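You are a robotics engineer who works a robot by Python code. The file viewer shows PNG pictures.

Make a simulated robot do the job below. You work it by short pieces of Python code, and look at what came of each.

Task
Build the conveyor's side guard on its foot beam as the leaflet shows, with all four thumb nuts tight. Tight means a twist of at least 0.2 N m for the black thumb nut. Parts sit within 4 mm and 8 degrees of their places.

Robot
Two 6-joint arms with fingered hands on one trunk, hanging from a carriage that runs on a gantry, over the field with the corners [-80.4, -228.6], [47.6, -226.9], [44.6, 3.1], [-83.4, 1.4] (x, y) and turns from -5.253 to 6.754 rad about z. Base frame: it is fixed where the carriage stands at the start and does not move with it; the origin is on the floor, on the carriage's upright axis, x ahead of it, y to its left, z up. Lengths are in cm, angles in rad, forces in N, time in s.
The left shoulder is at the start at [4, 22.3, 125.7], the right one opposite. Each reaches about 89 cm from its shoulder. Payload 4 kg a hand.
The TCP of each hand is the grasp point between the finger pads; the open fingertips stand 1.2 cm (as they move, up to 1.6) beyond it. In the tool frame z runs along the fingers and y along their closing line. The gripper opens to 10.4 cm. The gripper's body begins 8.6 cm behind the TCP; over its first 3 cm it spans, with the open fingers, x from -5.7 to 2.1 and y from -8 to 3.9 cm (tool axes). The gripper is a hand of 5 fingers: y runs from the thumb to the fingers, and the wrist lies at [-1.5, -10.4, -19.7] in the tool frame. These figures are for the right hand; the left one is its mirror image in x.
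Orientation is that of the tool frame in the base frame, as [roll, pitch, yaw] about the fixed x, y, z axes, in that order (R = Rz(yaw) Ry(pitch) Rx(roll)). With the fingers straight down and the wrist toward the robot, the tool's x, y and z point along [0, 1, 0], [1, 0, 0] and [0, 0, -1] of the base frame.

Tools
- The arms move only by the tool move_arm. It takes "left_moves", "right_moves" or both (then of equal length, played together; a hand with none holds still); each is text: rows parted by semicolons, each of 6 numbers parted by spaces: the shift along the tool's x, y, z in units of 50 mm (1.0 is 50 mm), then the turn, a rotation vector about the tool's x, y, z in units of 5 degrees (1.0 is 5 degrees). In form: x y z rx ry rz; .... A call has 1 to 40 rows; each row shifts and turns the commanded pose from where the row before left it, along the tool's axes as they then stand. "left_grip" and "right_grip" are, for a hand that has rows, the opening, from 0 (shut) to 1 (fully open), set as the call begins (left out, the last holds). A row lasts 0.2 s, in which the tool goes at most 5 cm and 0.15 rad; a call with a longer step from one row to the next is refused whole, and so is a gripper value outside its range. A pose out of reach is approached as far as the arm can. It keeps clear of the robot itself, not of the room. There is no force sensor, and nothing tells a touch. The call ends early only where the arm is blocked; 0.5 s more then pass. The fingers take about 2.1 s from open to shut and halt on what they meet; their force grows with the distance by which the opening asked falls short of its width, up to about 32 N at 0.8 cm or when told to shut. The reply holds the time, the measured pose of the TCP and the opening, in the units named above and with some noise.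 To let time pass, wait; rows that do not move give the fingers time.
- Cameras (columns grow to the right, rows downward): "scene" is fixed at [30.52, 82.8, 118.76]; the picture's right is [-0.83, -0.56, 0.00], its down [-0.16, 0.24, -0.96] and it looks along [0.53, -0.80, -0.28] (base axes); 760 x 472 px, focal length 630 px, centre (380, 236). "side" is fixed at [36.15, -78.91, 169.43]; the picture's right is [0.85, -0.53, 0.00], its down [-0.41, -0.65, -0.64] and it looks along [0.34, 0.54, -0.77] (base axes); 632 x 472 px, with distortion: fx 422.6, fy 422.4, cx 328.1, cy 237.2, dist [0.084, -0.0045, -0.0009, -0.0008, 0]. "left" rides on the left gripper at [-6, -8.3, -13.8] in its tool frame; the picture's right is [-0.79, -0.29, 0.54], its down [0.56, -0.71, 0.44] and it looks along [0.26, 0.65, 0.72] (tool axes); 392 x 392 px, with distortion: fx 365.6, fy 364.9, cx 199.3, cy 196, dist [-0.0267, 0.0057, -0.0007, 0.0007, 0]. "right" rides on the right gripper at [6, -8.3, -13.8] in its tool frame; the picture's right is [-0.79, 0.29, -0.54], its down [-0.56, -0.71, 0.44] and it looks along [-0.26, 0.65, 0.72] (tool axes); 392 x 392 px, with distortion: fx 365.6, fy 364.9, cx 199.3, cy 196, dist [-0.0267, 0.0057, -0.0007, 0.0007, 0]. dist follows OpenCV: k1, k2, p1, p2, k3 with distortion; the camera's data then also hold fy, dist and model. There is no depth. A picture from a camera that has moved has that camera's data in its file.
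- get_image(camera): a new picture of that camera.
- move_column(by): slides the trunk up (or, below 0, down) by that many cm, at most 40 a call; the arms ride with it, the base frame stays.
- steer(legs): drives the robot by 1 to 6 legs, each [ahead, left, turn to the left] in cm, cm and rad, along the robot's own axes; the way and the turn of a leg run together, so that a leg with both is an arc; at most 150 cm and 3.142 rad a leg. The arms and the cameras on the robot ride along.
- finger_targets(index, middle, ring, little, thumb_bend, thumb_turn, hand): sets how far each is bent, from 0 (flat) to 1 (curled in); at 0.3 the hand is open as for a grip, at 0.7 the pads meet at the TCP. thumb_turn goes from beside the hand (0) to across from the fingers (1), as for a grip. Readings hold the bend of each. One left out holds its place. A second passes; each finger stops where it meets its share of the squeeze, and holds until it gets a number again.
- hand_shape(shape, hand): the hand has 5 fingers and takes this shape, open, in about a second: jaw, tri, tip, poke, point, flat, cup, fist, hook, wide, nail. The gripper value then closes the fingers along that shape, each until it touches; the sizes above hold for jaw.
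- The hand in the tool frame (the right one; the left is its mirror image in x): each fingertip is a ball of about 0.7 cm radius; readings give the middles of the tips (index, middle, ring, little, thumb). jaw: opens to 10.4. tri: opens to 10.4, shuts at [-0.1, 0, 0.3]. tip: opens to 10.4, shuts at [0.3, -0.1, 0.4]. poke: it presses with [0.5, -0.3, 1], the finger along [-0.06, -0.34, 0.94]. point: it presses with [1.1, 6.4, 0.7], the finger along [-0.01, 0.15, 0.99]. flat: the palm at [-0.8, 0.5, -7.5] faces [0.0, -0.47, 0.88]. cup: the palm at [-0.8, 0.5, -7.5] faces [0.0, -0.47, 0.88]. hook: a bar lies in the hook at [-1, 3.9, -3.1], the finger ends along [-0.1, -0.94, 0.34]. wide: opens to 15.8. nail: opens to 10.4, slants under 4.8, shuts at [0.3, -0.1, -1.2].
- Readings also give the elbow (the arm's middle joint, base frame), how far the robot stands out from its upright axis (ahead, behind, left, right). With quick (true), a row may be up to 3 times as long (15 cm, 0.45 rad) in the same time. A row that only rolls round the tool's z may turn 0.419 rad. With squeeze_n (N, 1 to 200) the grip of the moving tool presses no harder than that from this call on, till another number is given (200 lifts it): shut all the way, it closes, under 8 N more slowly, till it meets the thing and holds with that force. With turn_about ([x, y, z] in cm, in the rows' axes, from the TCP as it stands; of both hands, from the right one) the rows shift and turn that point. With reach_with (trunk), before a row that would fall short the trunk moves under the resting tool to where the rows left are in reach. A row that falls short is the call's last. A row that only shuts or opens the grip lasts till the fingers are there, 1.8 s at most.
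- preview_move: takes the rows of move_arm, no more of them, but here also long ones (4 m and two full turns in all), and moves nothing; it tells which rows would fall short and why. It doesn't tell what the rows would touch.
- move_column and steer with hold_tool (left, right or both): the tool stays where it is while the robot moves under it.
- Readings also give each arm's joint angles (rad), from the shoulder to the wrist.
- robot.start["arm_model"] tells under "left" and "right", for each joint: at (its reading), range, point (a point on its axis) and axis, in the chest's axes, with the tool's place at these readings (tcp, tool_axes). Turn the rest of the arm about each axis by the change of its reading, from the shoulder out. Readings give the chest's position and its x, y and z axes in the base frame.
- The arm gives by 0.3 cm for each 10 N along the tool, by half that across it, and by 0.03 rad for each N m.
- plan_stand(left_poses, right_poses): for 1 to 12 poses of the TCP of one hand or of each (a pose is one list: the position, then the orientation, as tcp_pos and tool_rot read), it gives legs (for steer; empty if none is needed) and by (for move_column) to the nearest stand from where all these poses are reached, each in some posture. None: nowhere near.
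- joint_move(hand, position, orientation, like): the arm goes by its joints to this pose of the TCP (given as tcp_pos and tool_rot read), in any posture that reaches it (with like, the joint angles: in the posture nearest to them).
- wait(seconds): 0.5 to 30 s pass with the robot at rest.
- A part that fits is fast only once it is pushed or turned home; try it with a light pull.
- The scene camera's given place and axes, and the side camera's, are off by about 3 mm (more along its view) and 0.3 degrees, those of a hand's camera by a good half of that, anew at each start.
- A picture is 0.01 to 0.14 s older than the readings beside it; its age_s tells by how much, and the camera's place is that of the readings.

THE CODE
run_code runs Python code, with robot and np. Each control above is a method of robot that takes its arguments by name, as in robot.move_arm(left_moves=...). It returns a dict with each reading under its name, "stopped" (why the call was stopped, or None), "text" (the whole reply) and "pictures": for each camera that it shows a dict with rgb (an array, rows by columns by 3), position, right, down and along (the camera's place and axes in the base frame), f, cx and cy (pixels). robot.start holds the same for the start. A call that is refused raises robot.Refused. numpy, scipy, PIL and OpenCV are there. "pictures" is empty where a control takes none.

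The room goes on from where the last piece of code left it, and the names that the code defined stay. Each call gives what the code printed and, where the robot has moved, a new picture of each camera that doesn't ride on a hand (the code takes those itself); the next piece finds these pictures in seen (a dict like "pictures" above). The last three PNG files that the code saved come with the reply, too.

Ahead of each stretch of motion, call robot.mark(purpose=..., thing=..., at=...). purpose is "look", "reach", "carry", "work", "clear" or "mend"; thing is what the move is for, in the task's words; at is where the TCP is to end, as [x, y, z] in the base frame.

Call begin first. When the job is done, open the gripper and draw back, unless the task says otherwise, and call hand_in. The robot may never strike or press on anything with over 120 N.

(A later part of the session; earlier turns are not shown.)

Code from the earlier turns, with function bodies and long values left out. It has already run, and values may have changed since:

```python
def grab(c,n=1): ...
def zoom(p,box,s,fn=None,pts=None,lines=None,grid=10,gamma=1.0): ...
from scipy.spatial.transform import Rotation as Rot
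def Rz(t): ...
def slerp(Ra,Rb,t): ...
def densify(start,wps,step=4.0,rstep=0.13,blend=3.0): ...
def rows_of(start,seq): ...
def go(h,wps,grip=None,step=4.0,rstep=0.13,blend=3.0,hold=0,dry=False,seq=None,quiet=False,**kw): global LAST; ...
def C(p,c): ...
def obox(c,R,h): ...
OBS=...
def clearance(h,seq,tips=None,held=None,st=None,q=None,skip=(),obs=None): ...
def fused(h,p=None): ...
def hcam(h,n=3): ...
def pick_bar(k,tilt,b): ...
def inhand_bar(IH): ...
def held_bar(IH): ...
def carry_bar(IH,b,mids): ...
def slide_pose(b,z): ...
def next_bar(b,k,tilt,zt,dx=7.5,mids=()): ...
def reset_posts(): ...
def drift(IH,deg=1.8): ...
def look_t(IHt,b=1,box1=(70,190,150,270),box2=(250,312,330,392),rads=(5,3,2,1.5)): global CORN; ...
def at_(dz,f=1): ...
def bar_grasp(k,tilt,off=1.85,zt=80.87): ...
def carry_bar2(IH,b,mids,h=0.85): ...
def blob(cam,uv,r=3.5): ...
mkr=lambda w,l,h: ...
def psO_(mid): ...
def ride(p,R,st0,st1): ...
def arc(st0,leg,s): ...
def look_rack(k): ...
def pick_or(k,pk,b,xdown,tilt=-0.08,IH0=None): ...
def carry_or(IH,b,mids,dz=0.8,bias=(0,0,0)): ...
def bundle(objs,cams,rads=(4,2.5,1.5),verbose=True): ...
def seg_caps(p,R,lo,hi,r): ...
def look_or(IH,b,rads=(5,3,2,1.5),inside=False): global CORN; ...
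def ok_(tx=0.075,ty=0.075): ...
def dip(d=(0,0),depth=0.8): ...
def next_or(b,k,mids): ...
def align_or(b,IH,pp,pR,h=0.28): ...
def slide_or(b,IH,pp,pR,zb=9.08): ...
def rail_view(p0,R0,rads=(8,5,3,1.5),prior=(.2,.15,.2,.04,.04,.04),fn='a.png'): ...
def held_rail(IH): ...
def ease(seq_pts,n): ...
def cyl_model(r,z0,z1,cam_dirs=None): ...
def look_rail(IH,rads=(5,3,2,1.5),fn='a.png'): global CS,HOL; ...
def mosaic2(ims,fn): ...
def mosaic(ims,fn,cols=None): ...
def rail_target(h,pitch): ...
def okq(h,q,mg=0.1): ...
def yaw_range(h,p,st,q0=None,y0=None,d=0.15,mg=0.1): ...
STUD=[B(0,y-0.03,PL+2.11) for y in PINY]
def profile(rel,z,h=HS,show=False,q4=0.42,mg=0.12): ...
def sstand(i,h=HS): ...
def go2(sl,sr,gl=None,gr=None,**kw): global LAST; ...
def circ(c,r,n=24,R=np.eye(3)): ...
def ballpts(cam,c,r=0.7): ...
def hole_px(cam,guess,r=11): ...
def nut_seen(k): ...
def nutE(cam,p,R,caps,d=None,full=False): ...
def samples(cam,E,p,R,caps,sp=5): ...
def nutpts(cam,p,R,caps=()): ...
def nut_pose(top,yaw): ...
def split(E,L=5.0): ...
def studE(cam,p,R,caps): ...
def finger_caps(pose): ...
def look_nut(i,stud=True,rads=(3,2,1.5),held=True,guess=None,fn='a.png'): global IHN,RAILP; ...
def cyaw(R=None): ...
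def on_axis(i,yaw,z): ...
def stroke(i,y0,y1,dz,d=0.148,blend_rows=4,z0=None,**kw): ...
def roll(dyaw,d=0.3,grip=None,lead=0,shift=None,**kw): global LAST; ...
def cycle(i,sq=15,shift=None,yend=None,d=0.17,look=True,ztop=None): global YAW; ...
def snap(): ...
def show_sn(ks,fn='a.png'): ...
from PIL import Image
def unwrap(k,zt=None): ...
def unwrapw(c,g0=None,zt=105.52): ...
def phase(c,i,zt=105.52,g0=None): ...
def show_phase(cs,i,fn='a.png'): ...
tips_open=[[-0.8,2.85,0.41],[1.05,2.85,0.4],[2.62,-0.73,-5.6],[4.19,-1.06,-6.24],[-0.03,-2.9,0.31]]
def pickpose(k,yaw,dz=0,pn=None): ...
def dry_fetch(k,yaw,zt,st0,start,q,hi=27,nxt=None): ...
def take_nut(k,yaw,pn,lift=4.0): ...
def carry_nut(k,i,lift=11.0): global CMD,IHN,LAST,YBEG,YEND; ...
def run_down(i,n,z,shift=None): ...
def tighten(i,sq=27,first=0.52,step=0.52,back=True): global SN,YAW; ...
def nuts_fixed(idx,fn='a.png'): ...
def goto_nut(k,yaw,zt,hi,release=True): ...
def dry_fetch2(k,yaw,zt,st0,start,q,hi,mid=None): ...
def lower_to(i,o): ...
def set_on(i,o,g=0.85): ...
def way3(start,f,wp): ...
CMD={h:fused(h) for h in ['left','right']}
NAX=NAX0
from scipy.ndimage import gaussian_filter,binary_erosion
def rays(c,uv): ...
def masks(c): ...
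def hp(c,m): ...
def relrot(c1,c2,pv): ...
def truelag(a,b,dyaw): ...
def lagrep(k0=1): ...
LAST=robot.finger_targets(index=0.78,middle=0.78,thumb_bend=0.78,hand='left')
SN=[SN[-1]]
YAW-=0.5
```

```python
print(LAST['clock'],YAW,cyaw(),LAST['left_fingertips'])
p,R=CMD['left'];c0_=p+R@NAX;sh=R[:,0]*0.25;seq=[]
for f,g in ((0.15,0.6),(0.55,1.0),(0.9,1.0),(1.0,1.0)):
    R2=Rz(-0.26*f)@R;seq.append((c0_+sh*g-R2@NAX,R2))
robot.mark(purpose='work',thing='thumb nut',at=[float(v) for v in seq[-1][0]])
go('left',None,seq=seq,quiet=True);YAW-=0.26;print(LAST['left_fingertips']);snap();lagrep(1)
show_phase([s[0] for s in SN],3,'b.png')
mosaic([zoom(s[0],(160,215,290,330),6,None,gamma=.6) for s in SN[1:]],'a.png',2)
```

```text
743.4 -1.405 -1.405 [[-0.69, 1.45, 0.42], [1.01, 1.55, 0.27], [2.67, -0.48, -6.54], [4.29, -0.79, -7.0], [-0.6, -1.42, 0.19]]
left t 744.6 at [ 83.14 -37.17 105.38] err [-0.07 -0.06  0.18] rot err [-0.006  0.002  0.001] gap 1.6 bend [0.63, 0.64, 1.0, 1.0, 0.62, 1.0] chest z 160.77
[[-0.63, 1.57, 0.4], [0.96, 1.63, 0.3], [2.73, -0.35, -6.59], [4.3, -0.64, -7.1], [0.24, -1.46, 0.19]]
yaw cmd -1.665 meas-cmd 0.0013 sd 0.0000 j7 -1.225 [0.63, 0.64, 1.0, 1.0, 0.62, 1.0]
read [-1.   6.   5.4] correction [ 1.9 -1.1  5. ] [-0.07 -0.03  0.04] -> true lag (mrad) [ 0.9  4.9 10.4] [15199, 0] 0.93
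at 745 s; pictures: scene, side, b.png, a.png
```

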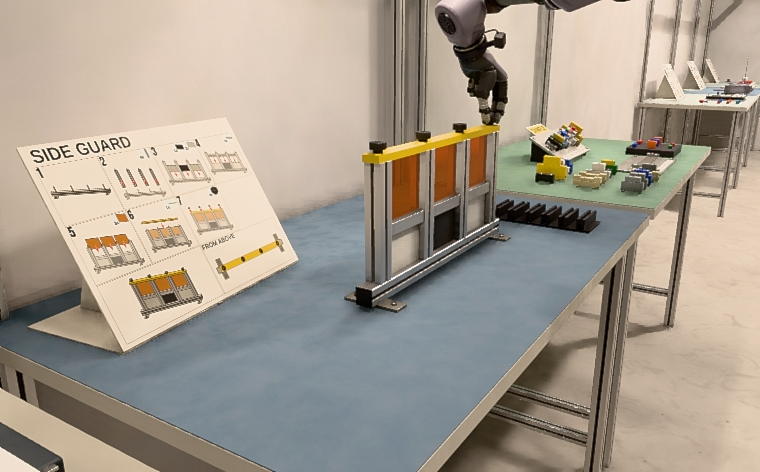

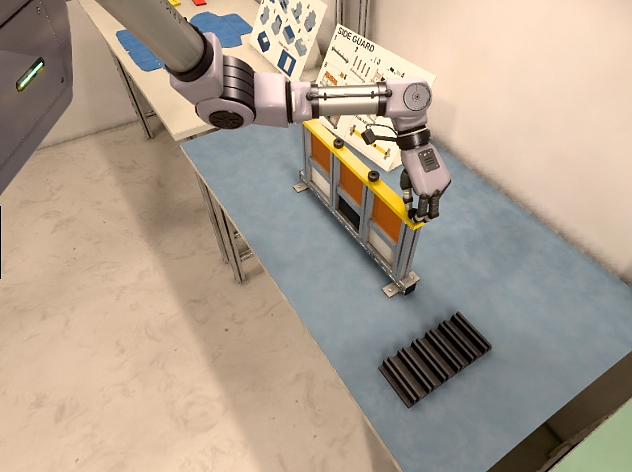

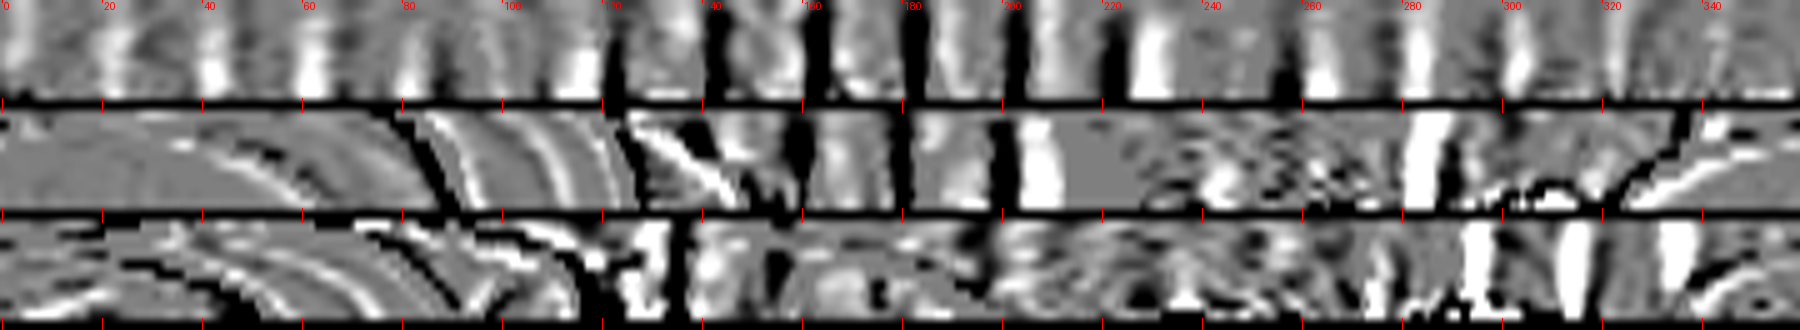

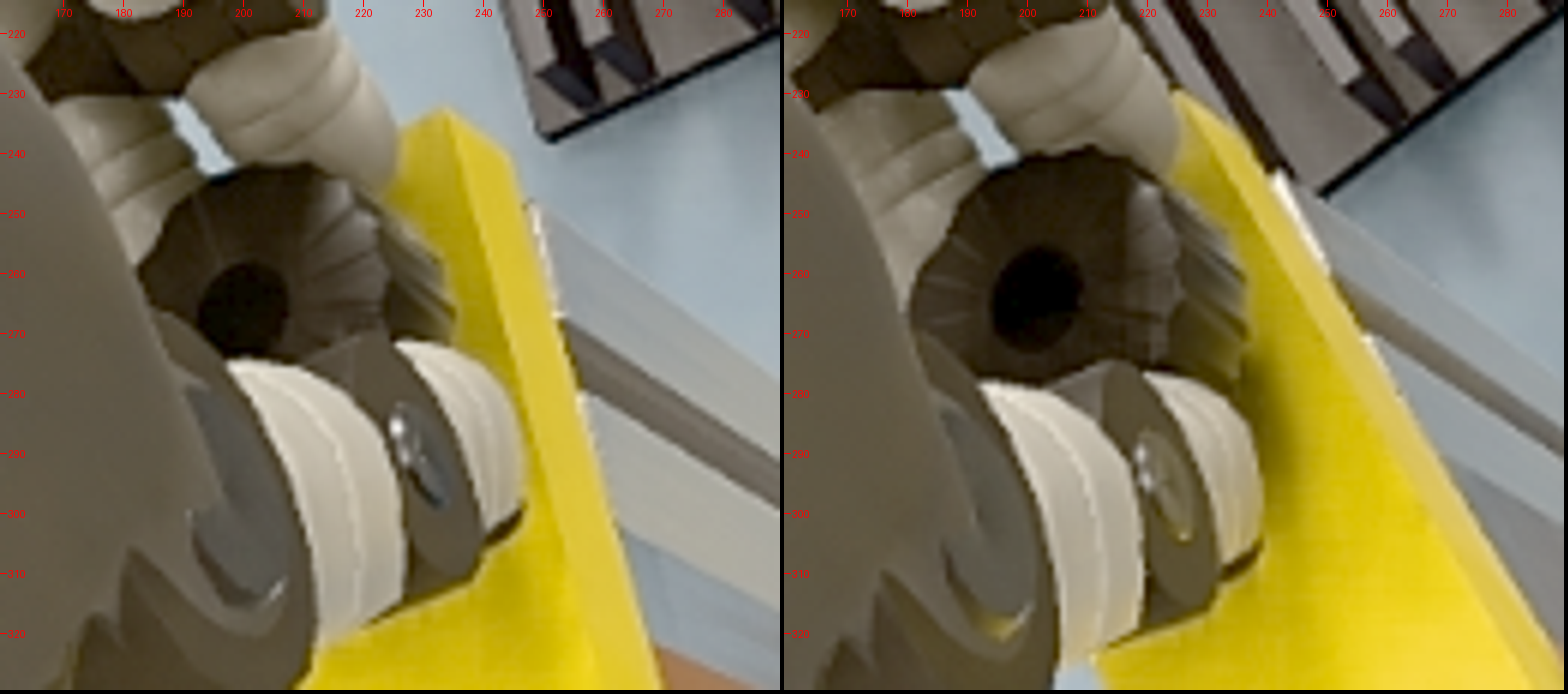

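```python
cA,poseA=hcam('left',12);rA=(LAST['left_tool_rot'],LAST['left_joint angles'],LAST['left_tcp_pos'])
robot.mark(purpose='clear',thing='thumb nut',at=[float(v) for v in CMD['left'][0]])
go('left',None,grip=0.44,hold=2,quiet=True)
cB,poseB=hcam('left',12);rB=(LAST['left_tool_rot'],LAST['left_joint angles'],LAST['left_tcp_pos'])
print(rA,rB,sep='\n');truelag((cB,poseB),(cA,poseA),0)
mosaic([Image.fromarray(c['rgb']).resize((784,784)) for c in (cA,cB)],'a.png',2)
show_phase([SN[0][0],cA,cB],3,'b.png')
```

```text
left t 746.3 at [ 83.16 -37.15 105.45] err [-0.05 -0.03  0.24] rot err [-0.003  0.001 -0.008] gap 4.65 bend [0.52, 0.53, 0.95, 0.96, 0.51, 1.0] chest z 160.77
([3.135, 0.001, -0.091], [0.19, 0.464, 0.0, 1.368, 1.059, -1.328, -1.225], [83.07, -37.12, 105.4])
([3.14, 0.0, -0.103], [0.195, 0.463, 0.0, 1.365, 1.059, -1.337, -1.234], [83.06, -37.14, 105.46])
read [-3.1  1.1 10.9] correction [ 1.5 -1.2  4. ] [-0.07 -0.   -0.  ] -> true lag (mrad) [-1.7 -0.1 14.8] [23661, 1746] 0.97
at 746 s; pictures: scene, side, a.png, b.png
```

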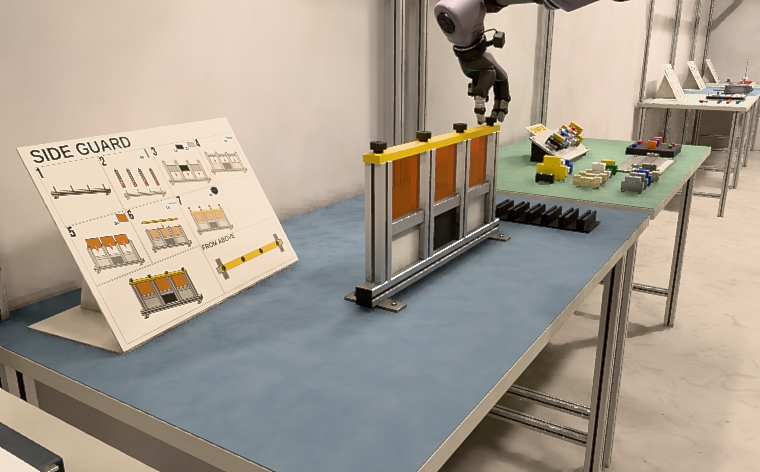

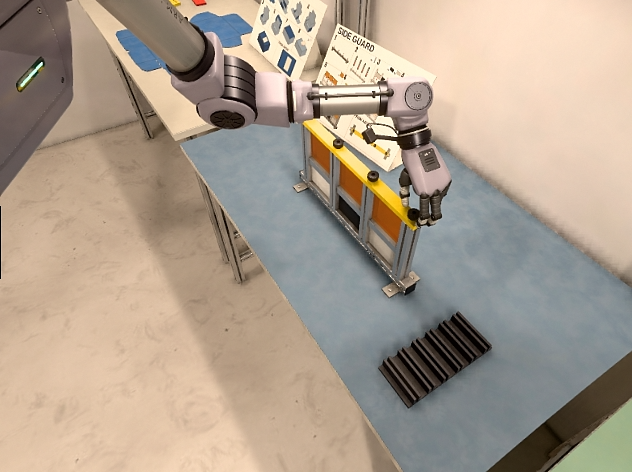

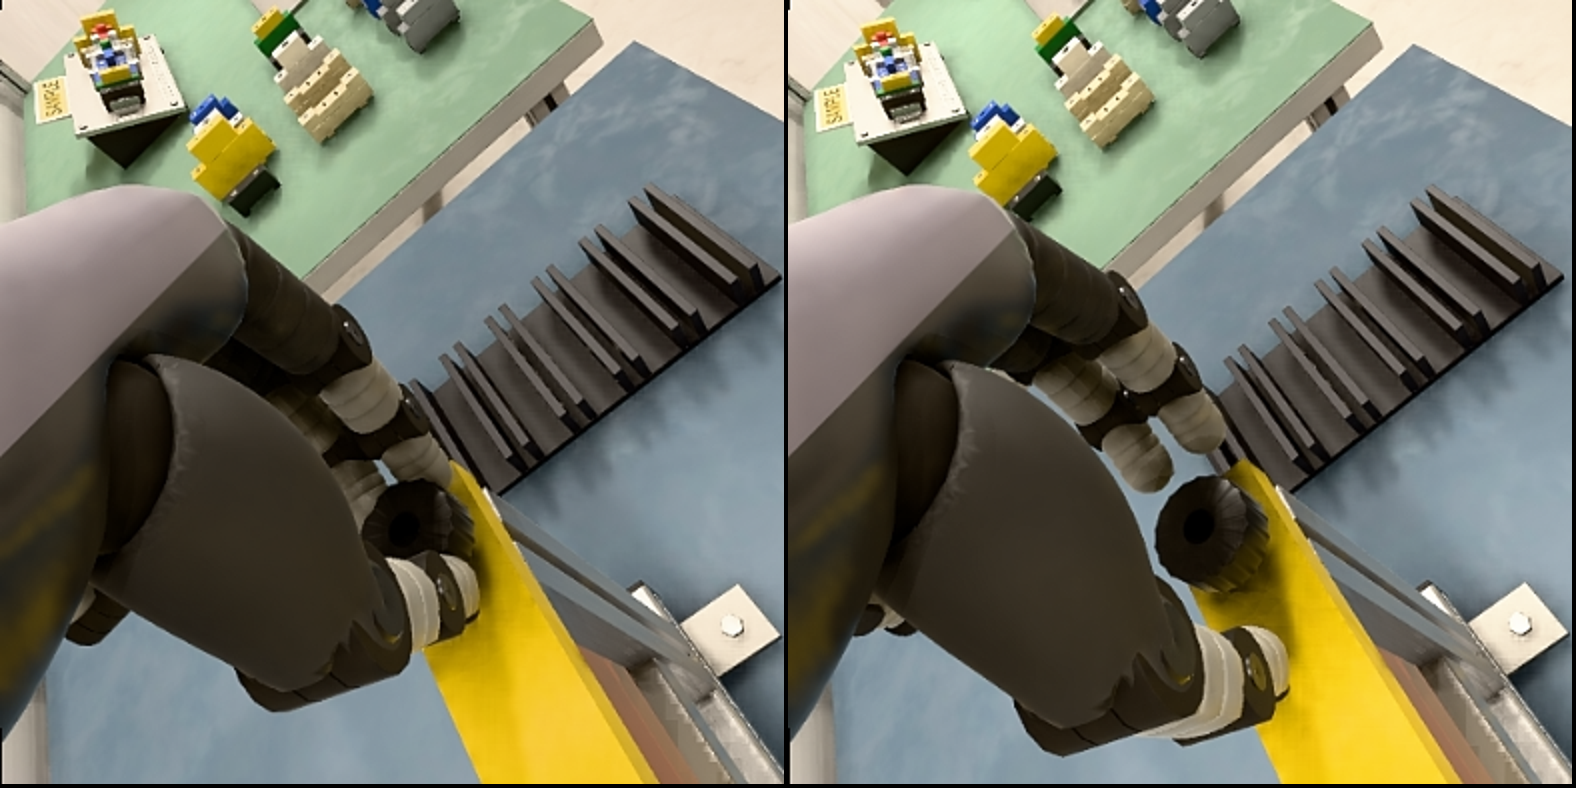

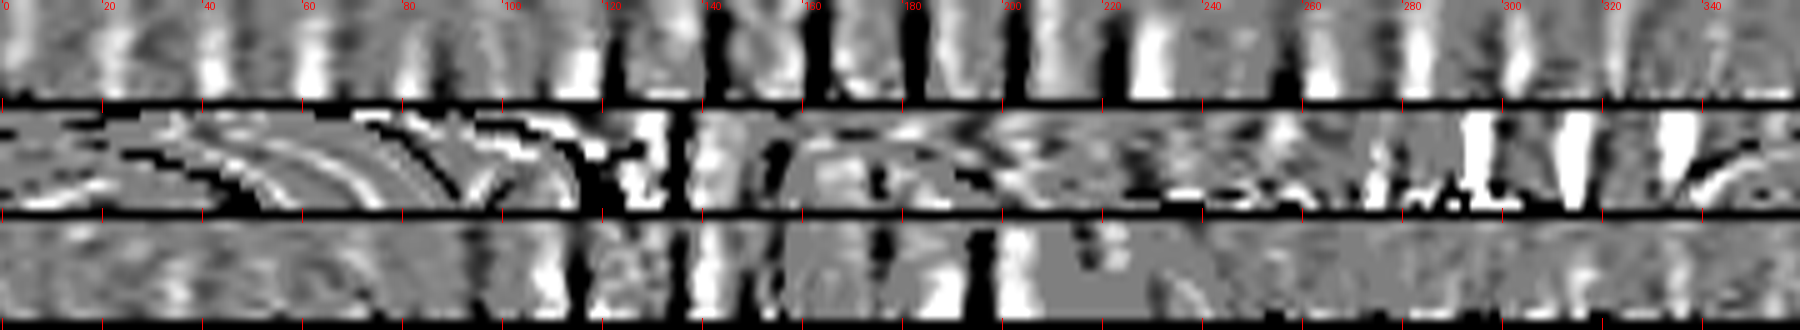

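```python
OBS['N3']=obox([83.15,-37.33,104.67],np.eye(3),[1.3,1.3,0.87])
STUD[1]=np.array([82.74,-9.37,104.61]);ECMD=np.array([0.0,-0.04,0])
p0,R0=CMD['left']
for y0 in (-0.6,-0.8,-1.0,-1.2):
    hv=on_axis(1,y0,108.6)
    seq=densify(CMD['left'],[(p0+[0,0,3.3],R0,2.0),hv],4.0,0.13,2.0)
    r=clearance('left',seq[2:],tips=tips_open)
    s2=[on_axis(1,y,105.3) for y in np.linspace(y0,y0-0.9,6)];r2=clearance('left',s2,tips=tips_open,q=r[3],skip=['rail','S1','P1','N1'])
    print(y0,'m %.2f dq %.2f'%(r[0],r[1]),min(r[2]),'| twist m %.2f'%r2[0],min(r2[2]),r2[3].round(2))
```

```text
-0.6 m 0.02 dq 0.36 (1.69, 'N2', 2) | twist m 0.15 (1.6, 'up0', 5) [-0.15  0.99  0.    1.1   1.82 -1.11 -1.62]
-0.8 m 0.07 dq 0.22 (1.7, 'N2', 2) | twist m 0.24 (1.6, 'up0', 4) [-0.01  0.94  0.    0.98  1.71 -1.31 -1.8 ]
-1.0 m 0.18 dq 0.26 (1.71, 'N2', 2) | twist m 0.36 (1.6, 'up0', 3) [ 0.13  0.89  0.    0.85  1.56 -1.49 -1.99]
-1.2 m 0.24 dq 0.19 (1.72, 'N2', 2) | twist m 0.38 (1.6, 'up0', 2) [ 0.29  0.83  0.    0.71  1.38 -1.63 -2.2 ]
at 746 s; pictures: none, as the robot has not moved
```

```python
Y0=-1.1;hv=on_axis(1,Y0,108.3)
seq=densify(CMD['left'],[(p0+[0,0,3.5],R0,2.0),(hv[0]+[0,-5,0.5],slerp(R0,hv[1],0.8)),hv],4.0,0.13,2.0)
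r=clearance('left',seq[2:],tips=tips_open);print(r[0],min(r[2]));assert r[0]>0.1 and min(r[2])[0]>1.2
robot.mark(purpose='mend',thing='thumb nut',at=[float(v) for v in on_axis(1,Y0,105.3)[0]])
go('left',None,seq=seq);YAW=Y0
o=look_nut(1,stud=False,held=False,rads=(5,3,2,1.5),guess=np.r_[STUD[1][:2],105.52])
print(CMD['left'][0],fused('left')[0])
```

```text
0.22687510579976178 (1.72, 'N1', 6)
check left rows 9 margin 0.62 err 0.00 maxdq 0.19 elbow z 131 qend [-0.54  1.22  0.    1.42  2.05 -0.59 -1.21]
left t 749.1 at [ 82.7   -9.1  108.49] err [0.12 0.16 0.19] rot err [ 0.    -0.001 -0.012] gap 4.72 bend [0.52, 0.52, 0.95, 0.96, 0.51, 1.0] chest z 160.77
bundle [(0, 'rail', 201, 0.22), (0, 'nut', 48, 0.23), (1, 'rail', 64, 0.3), (1, 'nut', 21, 0.2), (2, 'rail', 81, 0.18)]
 cam shifts [[0.04, 0.01, -0.16], [0.01, 0.01, 0.05], [-0.07, 0.02, -0.02]]
nut top [ 82.701  -9.275 105.514] tilt [-0.1  1.2] | bottom rel stud tip [-0.07  0.09 -0.78] | over rail 0.02
stud [ 82.74  -9.37 104.61] [0. 0. 0.] rail moved [ 0.01 -0.05 -0.  ] nut in tool (raw pose) [-0.04  0.11  2.98] (registered) [-0.08  0.1   2.82]
[ 82.583  -9.264 108.3  ] [ 82.686  -9.163 108.496]
at 749 s; pictures: scene, side, a.png
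```

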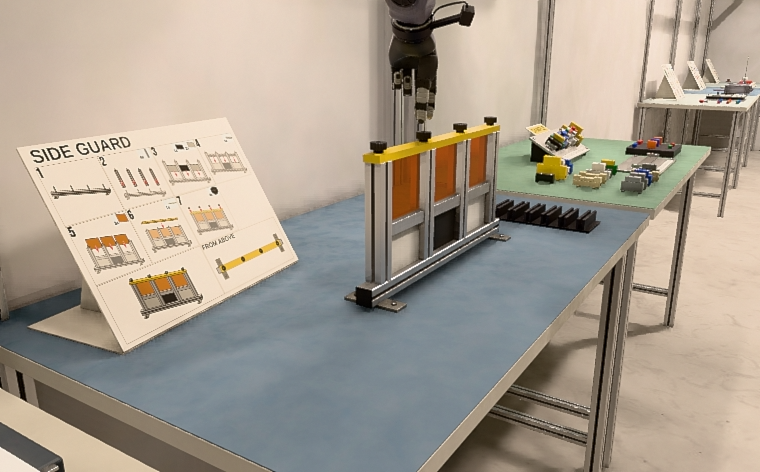

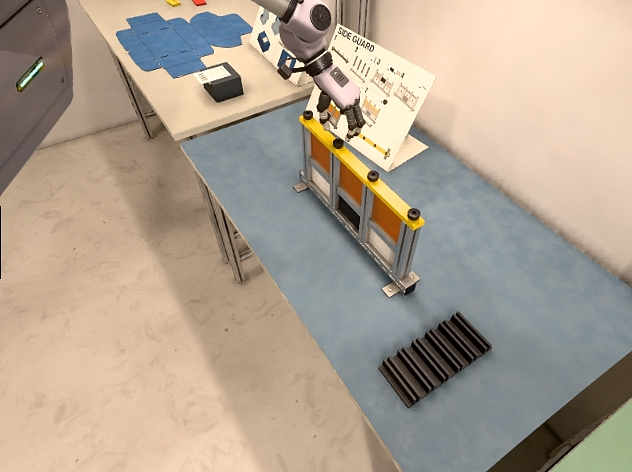

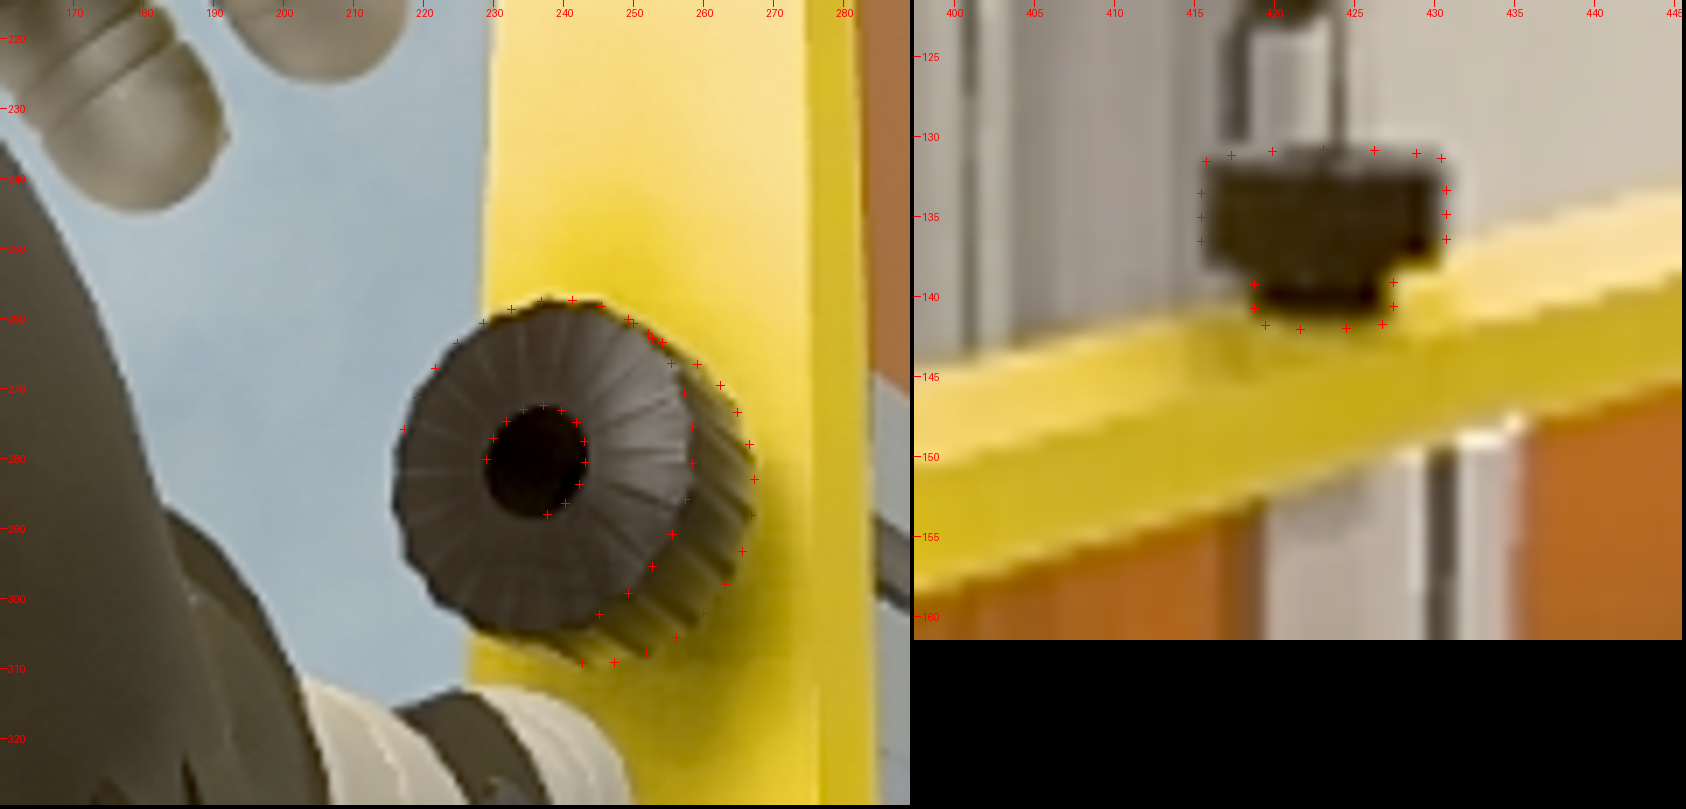

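```python
p,R=CMD['left'];d=R@np.array([-0.23,0.0,3.08])
go('left',None,seq=[(p+d*[0.7,0.7,0.35],R),(p+d*[1,1,0.75],R),(p+d,R)],quiet=True)
SN=[];snap();uv,a=hole_px(SN[0][0],(202,265));print(uv,a,fused('left')[0])
if np.hypot(uv[0]-200.5,uv[1]-264.8)<3.0:
    roll(-0.5,d=0.17,grip=0.0,lead=2,squeeze_n=30);YAW-=0.5;snap();lagrep(0)
show_phase([s[0] for s in SN],1,'b.png')
mosaic([zoom(s[0],(160,215,290,330),6,None,gamma=.6) for s in SN],'a.png',2)
```

```text
left t 750.2 at [ 82.58  -9.32 105.5 ] err [0.2  0.05 0.28] rot err [-0.001  0.    -0.012] gap 4.72 bend [0.52, 0.52, 0.95, 0.96, 0.51, 1.0] chest z 160.77
yaw cmd -1.100 meas-cmd -0.0115 sd 0.0000 j7 -1.229 [0.52, 0.52, 0.95, 0.96, 0.51, 1.0]
[199.45  267.285] 213.04310344827587 [ 82.497  -9.365 105.469]
roll -29 None dt 3.6 err [-0.01 -0.02  0.14] [-0.004  0.001 -0.004] gap 1.23 [[-0.6, 1.07, 0.37], [0.99, 1.64, 0.39], [-0.08, -1.47, 0.18]]
yaw cmd -1.600 meas-cmd -0.0017 sd 0.0000 j7 -1.71 [0.67, 0.63, 1.0, 1.0, 0.63, 1.0]
read [-4.7  0.9  8.2] correction [-5.  16.3  1.5] [ 0.35  0.14 -0.28] -> true lag (mrad) [-9.8 17.2  9.6] [11012, 0] 0.86
at 754 s; pictures: scene, side, b.png, a.png
```

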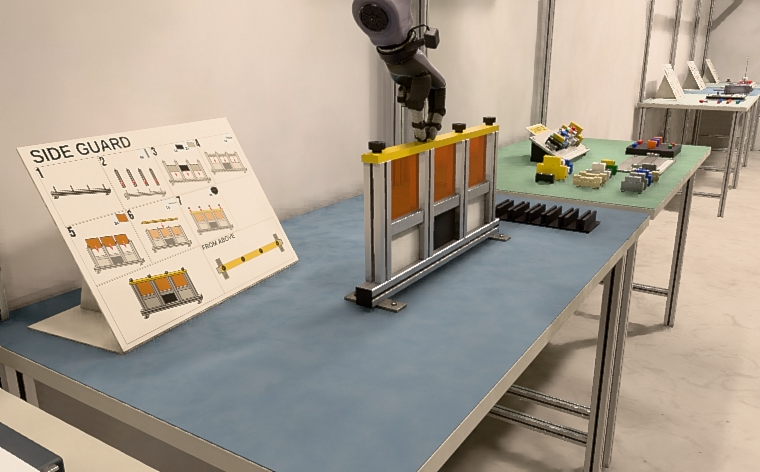

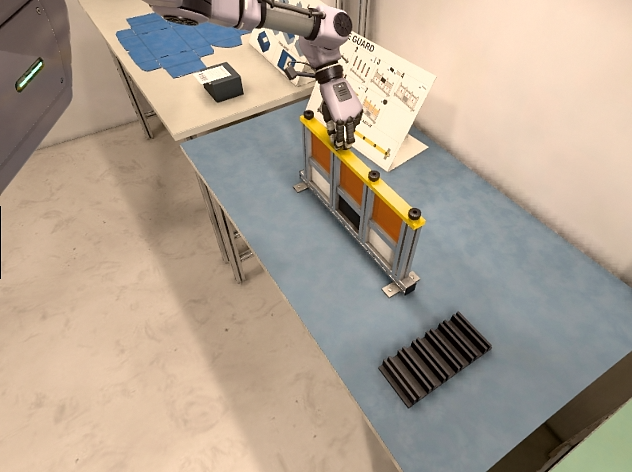

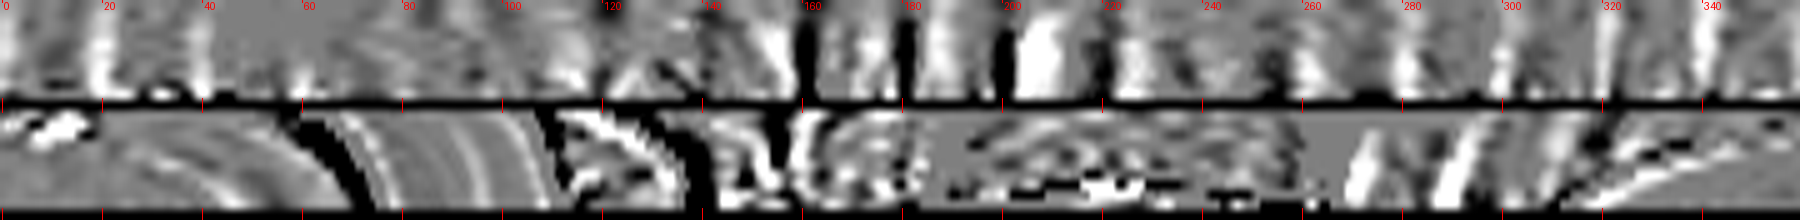

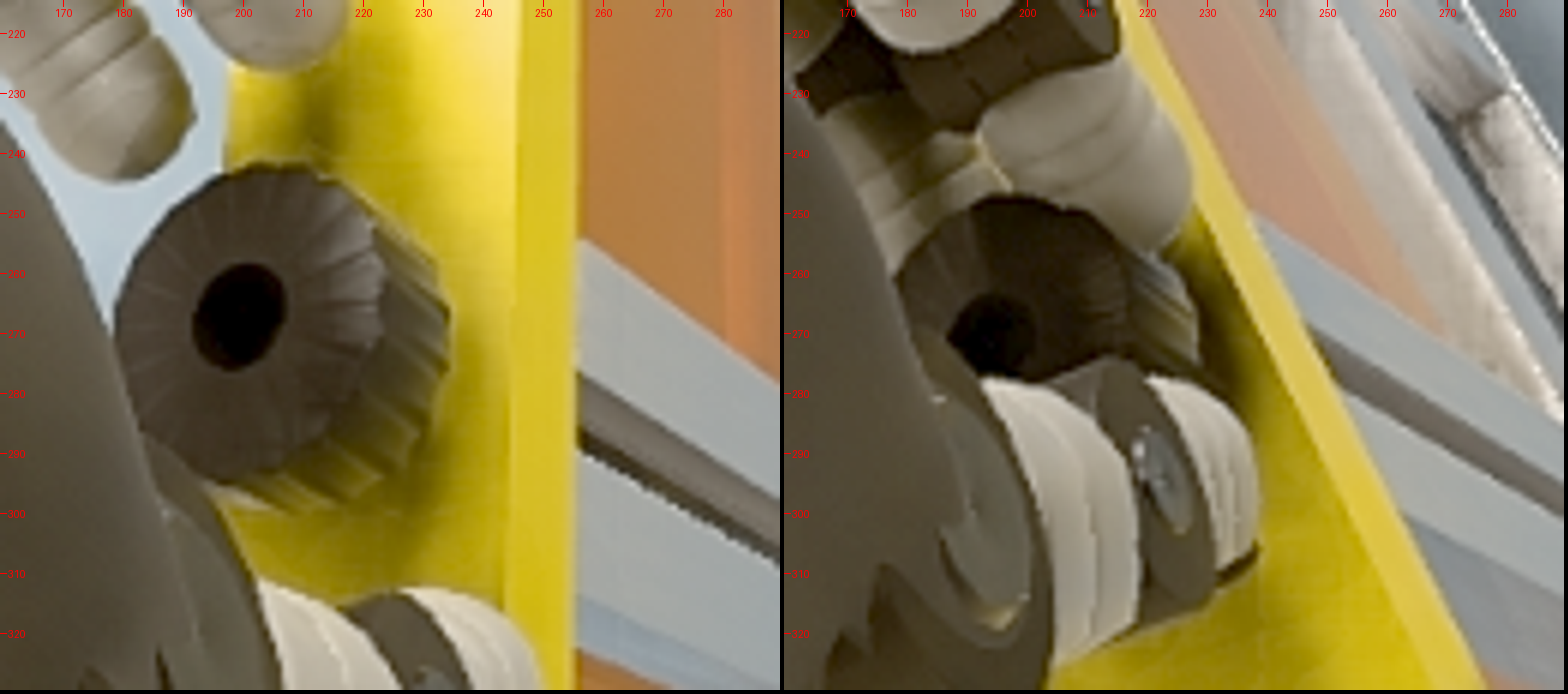

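```python
p,R=CMD['left'];c0_=p+R@NAX;sh=R[:,0]*0.38;seq=[]
for f,g in ((0.1,0.6),(0.5,1.0),(0.9,1.0),(1.0,1.0)):
    R2=Rz(-0.26*f)@R;seq.append((c0_+sh*g-R2@NAX,R2))
go('left',None,seq=seq,quiet=True);YAW-=0.26;print(LAST['left_fingertips']);snap()
mosaic([zoom(s[0],(160,215,290,330),6,None,gamma=.6) for s in SN[1:]],'a.png',2)
show_phase([s[0] for s in SN],1,'b.png')
```

```text
left t 754.9 at [ 82.64  -9.18 105.34] err [-0.2   0.11  0.12] rot err [-0.003  0.006  0.007] gap 1.24 bend [0.66, 0.64, 1.0, 1.0, 0.63, 0.99] chest z 160.76
[[-0.68, 1.21, 0.34], [0.99, 1.64, 0.39], [2.73, -0.32, -6.55], [4.33, -0.75, -7.03], [-0.37, -1.51, 0.21]]
yaw cmd -1.860 meas-cmd 0.0070 sd 0.0000 j7 -1.948 [0.66, 0.64, 1.0, 1.0, 0.63, 0.99]
at 755 s; pictures: scene, side, a.png, b.png
```

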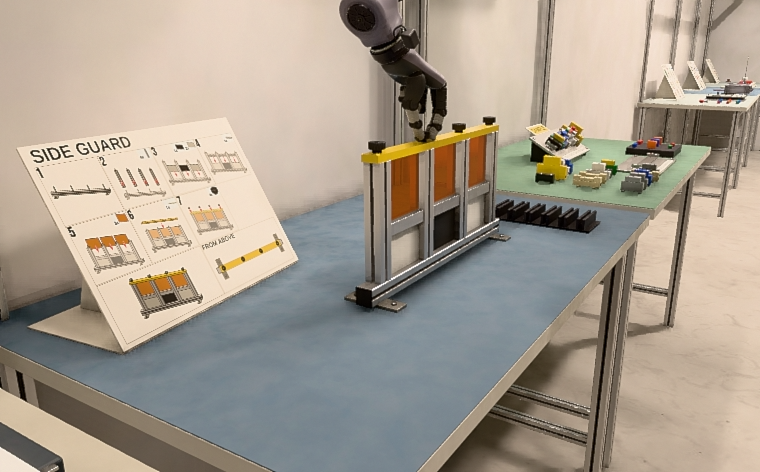

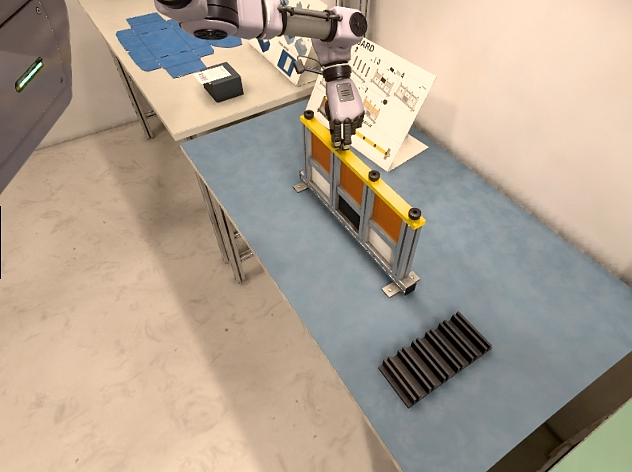

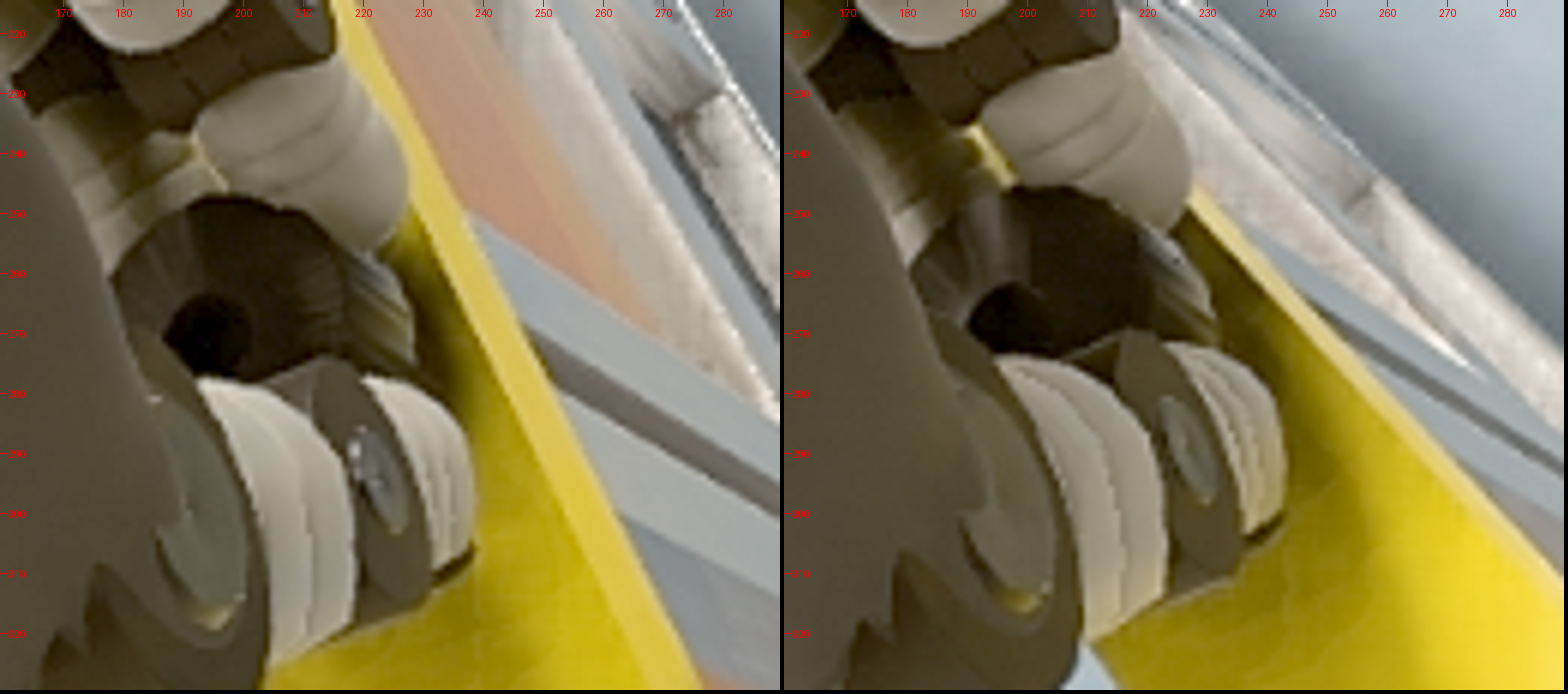

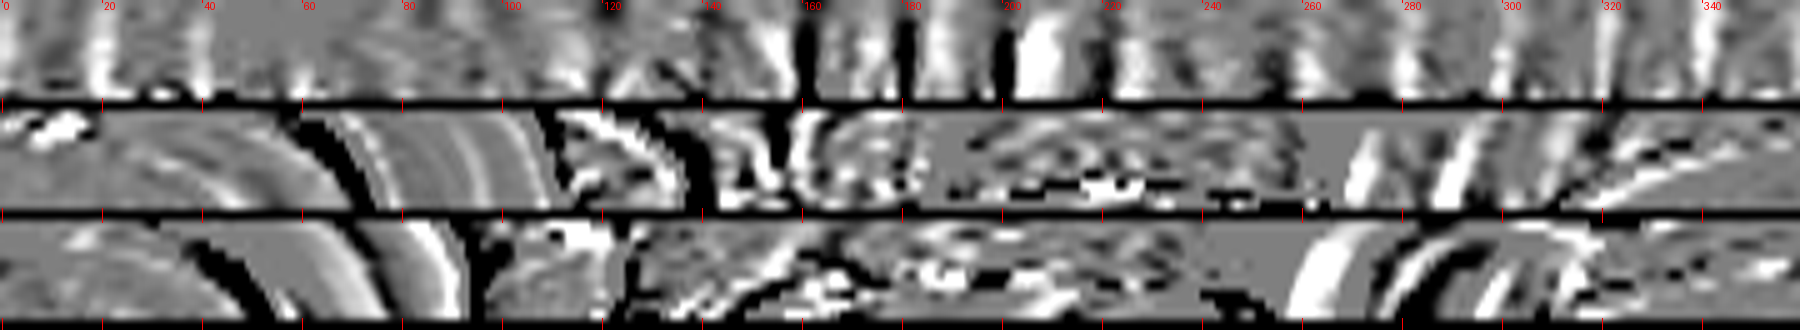

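```python
cA,poseA=hcam('left',12);rA=(LAST['left_tool_rot'],LAST['left_joint angles'],LAST['left_tcp_pos'])
p0,R0=CMD['left'];END=np.array([62.0,-14.0,114.0])
robot.mark(purpose='clear',thing='thumb nut',at=[float(v) for v in END])
go('left',None,grip=0.5,hold=2,quiet=True)
cB,poseB=hcam('left',12);rB=(LAST['left_tool_rot'],LAST['left_joint angles'],LAST['left_tcp_pos'])
print(rA,rB,sep='\n');truelag((cB,poseB),(cA,poseA),0)
show_phase([SN[0][0],cB],1,'b.png')
seq=densify(CMD['left'],[(p0+[0,0,4.5],R0,2.5),(END,R0)],4.0,0.13,2.5)
r=clearance('left',seq[1:]);print(r[0],r[1],min(r[2]),r[2][-1])
if r[0]>0.1 and min(r[2])[0]>0.8: go('left',None,seq=seq)
```

```text
left t 756.7 at [ 82.96  -9.28 105.42] err [0.11 0.01 0.2 ] rot err [-0.    -0.002 -0.006] gap 5.22 bend [0.5, 0.5, 0.95, 0.96, 0.5, 1.0] chest z 160.74
([3.138, 0.002, -0.285], [0.108, 0.901, 0.0, 0.878, 1.595, -1.461, -1.948], [82.73, -9.28, 105.29])
([-3.141, -0.003, -0.296], [0.122, 0.897, 0.0, 0.871, 1.58, -1.466, -1.957], [83.09, -9.38, 105.5])
read [-2.9  7.3 11.5] correction [-1.  -0.3  3.3] [-0.12 -0.03  0.01] -> true lag (mrad) [-3.9  7.  14.8] [39662, 7668] 0.92
-4.598982521309345 9 (-9, 'reach', 4) (-9, 'reach', 4)
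at 757 s; pictures: scene, side, b.png
```

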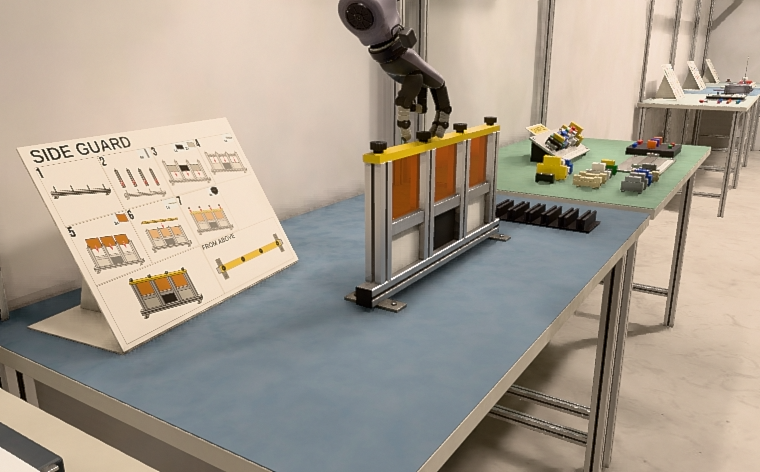

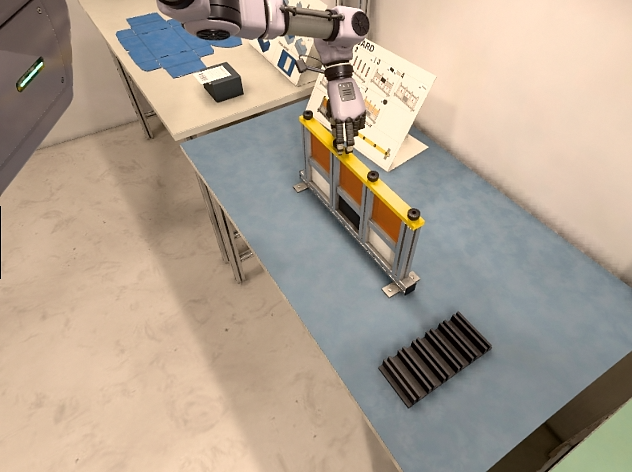

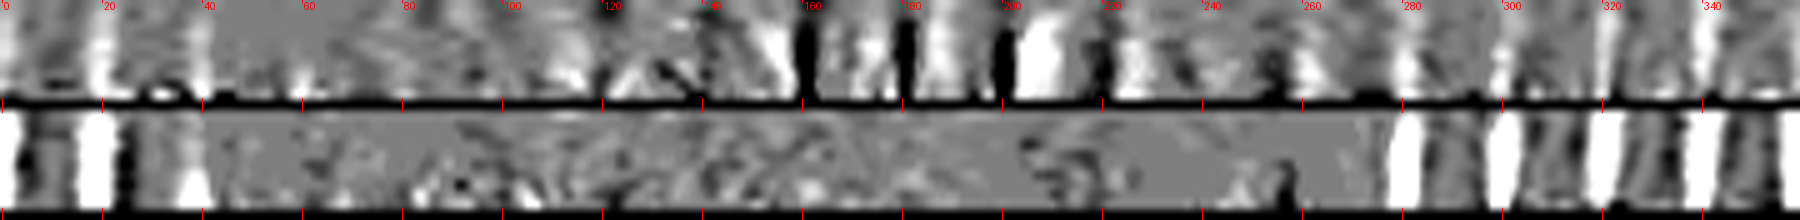

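```python
best=None
for END in ([68,-28,112],[66,-32,112],[70,-24,113],[64,-34,111],[72,-20,114]):
    for dy in (0,0.3):
        END=np.array(END,float);seq=densify(CMD['left'],[(p0+[0,0,4.5],R0,2.5),(END,Rz(dy)@R0)],4.0,0.13,2.5)
        r=clearance('left',seq[1:]);print(END,dy,'m %.2f dq %.2f'%(r[0],r[1]),min(r[2]),r[2][-1])
        if best is None and r[0]>0.15 and min(r[2])[0]>0.8: best=(END,seq)
END,seq=best
pv=robot.preview_move(left_moves=rows_of(CMD['left'],seq));print(pv['text'][:200])
if 'every row is in reach' in pv['text']:
    robot.mark(purpose='clear',thing='thumb nut',at=[float(v) for v in END])
    go('left',None,seq=seq)
```

```text
[ 68. -28. 112.] 0 m 0.28 dq 0.30 (2.92, 'N1', 0) (13.12, 'N2', 6)
[ 68. -28. 112.] 0.3 m 0.19 dq 0.30 (2.92, 'N1', 0) (13.77, 'rail', 6)
[ 66. -32. 112.] 0 m 0.30 dq 0.30 (2.91, 'N1', 0) (15.11, 'N3', 7)
[ 66. -32. 112.] 0.3 m 0.24 dq 0.30 (2.91, 'N1', 0) (14.97, 'N3', 7)
[ 70. -24. 113.] 0 m 0.15 dq 0.30 (2.98, 'N1', 0) (11.95, 'N2', 5)
[ 70. -24. 113.] 0.3 m -0.27 dq 0.33 (2.98, 'N1', 0) (12.11, 'N2', 5)
[ 64. -34. 111.] 0 m 0.32 dq 0.29 (2.84, 'N1', 0) (15.92, 'N3', 8)
[ 64. -34. 111.] 0.3 m 0.27 dq 0.29 (2.84, 'N1', 0) (15.56, 'N3', 8)
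[ 72. -20. 114.] 0 m -0.17 dq 0.30 (3.09, 'N1', 0) (11.64, 'N2', 4)
[ 72. -20. 114.] 0.3 m -7.93 dq 9.00 (-9, 'reach', 4) (-9, 'reach', 4)
every row is in reach
left fingertips at the last pose, as now bent (base frame): [[66.2, -30.8, 111.8], [68.0, -31.4, 111.8], [70.7, -28.0, 117.8], [72.3, -28.3, 118.4], [69.0, -24.7, 111.9]]
check left rows 8 margin 0.44 err 0.00 maxdq 0.20 elbow z 141 qend [-0.51  1.01  0.    2.07  1.42 -0.97 -1.06]
left t 758.9 at [ 67.95 -27.8  112.33] err [-0.05  0.2   0.33] rot err [ 0.001 -0.003 -0.004] gap 5.22 bend [0.5, 0.5, 0.95, 0.96, 0.51, 1.0] chest z 160.74
at 759 s; pictures: scene, side
```

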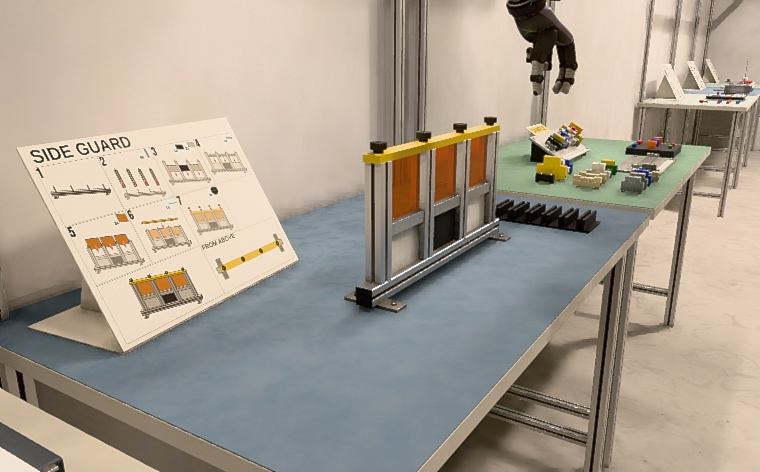

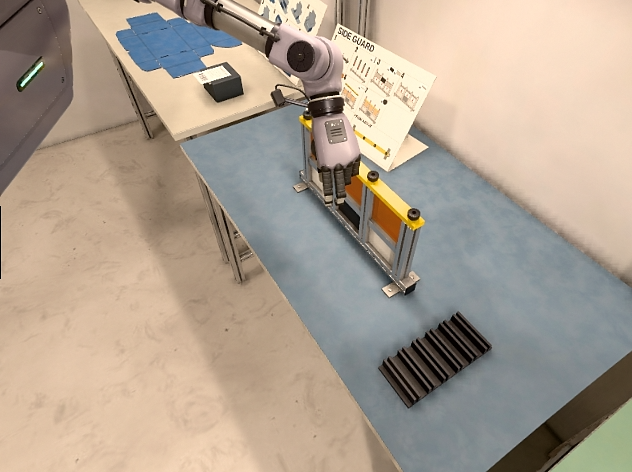

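```python
nuts_fixed([0,1,2,3],'c.png')
sc=C(grab('scene',16),'scene');sd=C(grab('side',8),'side')
mosaic([zoom(sc,(335,105,520,320),4,None,gamma=.8),zoom(sc,(10,110,305,355),3.5,None) if False else Image.fromarray(sc['rgb'][110:355,10:305]).resize((1035,860),Image.BICUBIC)],'a.png',2)
s0=robot.start['pictures']
ims=[]
for n,c in (('scene',sc),('side',sd)):
    a=s0[n]['rgb'].astype(float);b=c['rgb'].astype(float);b*=np.median(a)/np.median(b)
    ims.append(Image.fromarray(np.clip(np.abs(gaussian_filter(a-b,(0.7,0.7,0))).max(2)*3,0,255).astype(np.uint8)).convert('RGB'))
mosaic(ims,'b.png',2)
print(LAST['left_finger_gap'],LAST['right_finger_gap'],LAST['right_tcp_pos'])
```

```text
bundle [(0, 'rail', 58, 0.26), (0, 'n0', 19, 0.14), (0, 'n1', 19, 0.08), (0, 'n2', 21, 0.14), (0, 'n3', 21, 0.2), (1, 'rail', 66, 0.29)]
 cam shifts [[0.0, 0.0, 0.0], [-0.09, 0.02, -0.03]]
0 [ 82.533   4.605 105.466] rail z 103.796 over rail -0.010
1 [ 82.741  -9.37  105.538] rail z 103.792 over rail 0.066
2 [ 82.93  -23.34  105.478] rail z 103.788 over rail 0.010
3 [ 83.119 -37.325 105.419] rail z 103.784 over rail -0.045
rail [ 0.021 -0.025 -0.029]
5.22 4.36 [33.63, -96.81, 118.17]
at 759 s; pictures: c.png, a.png, b.png
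```

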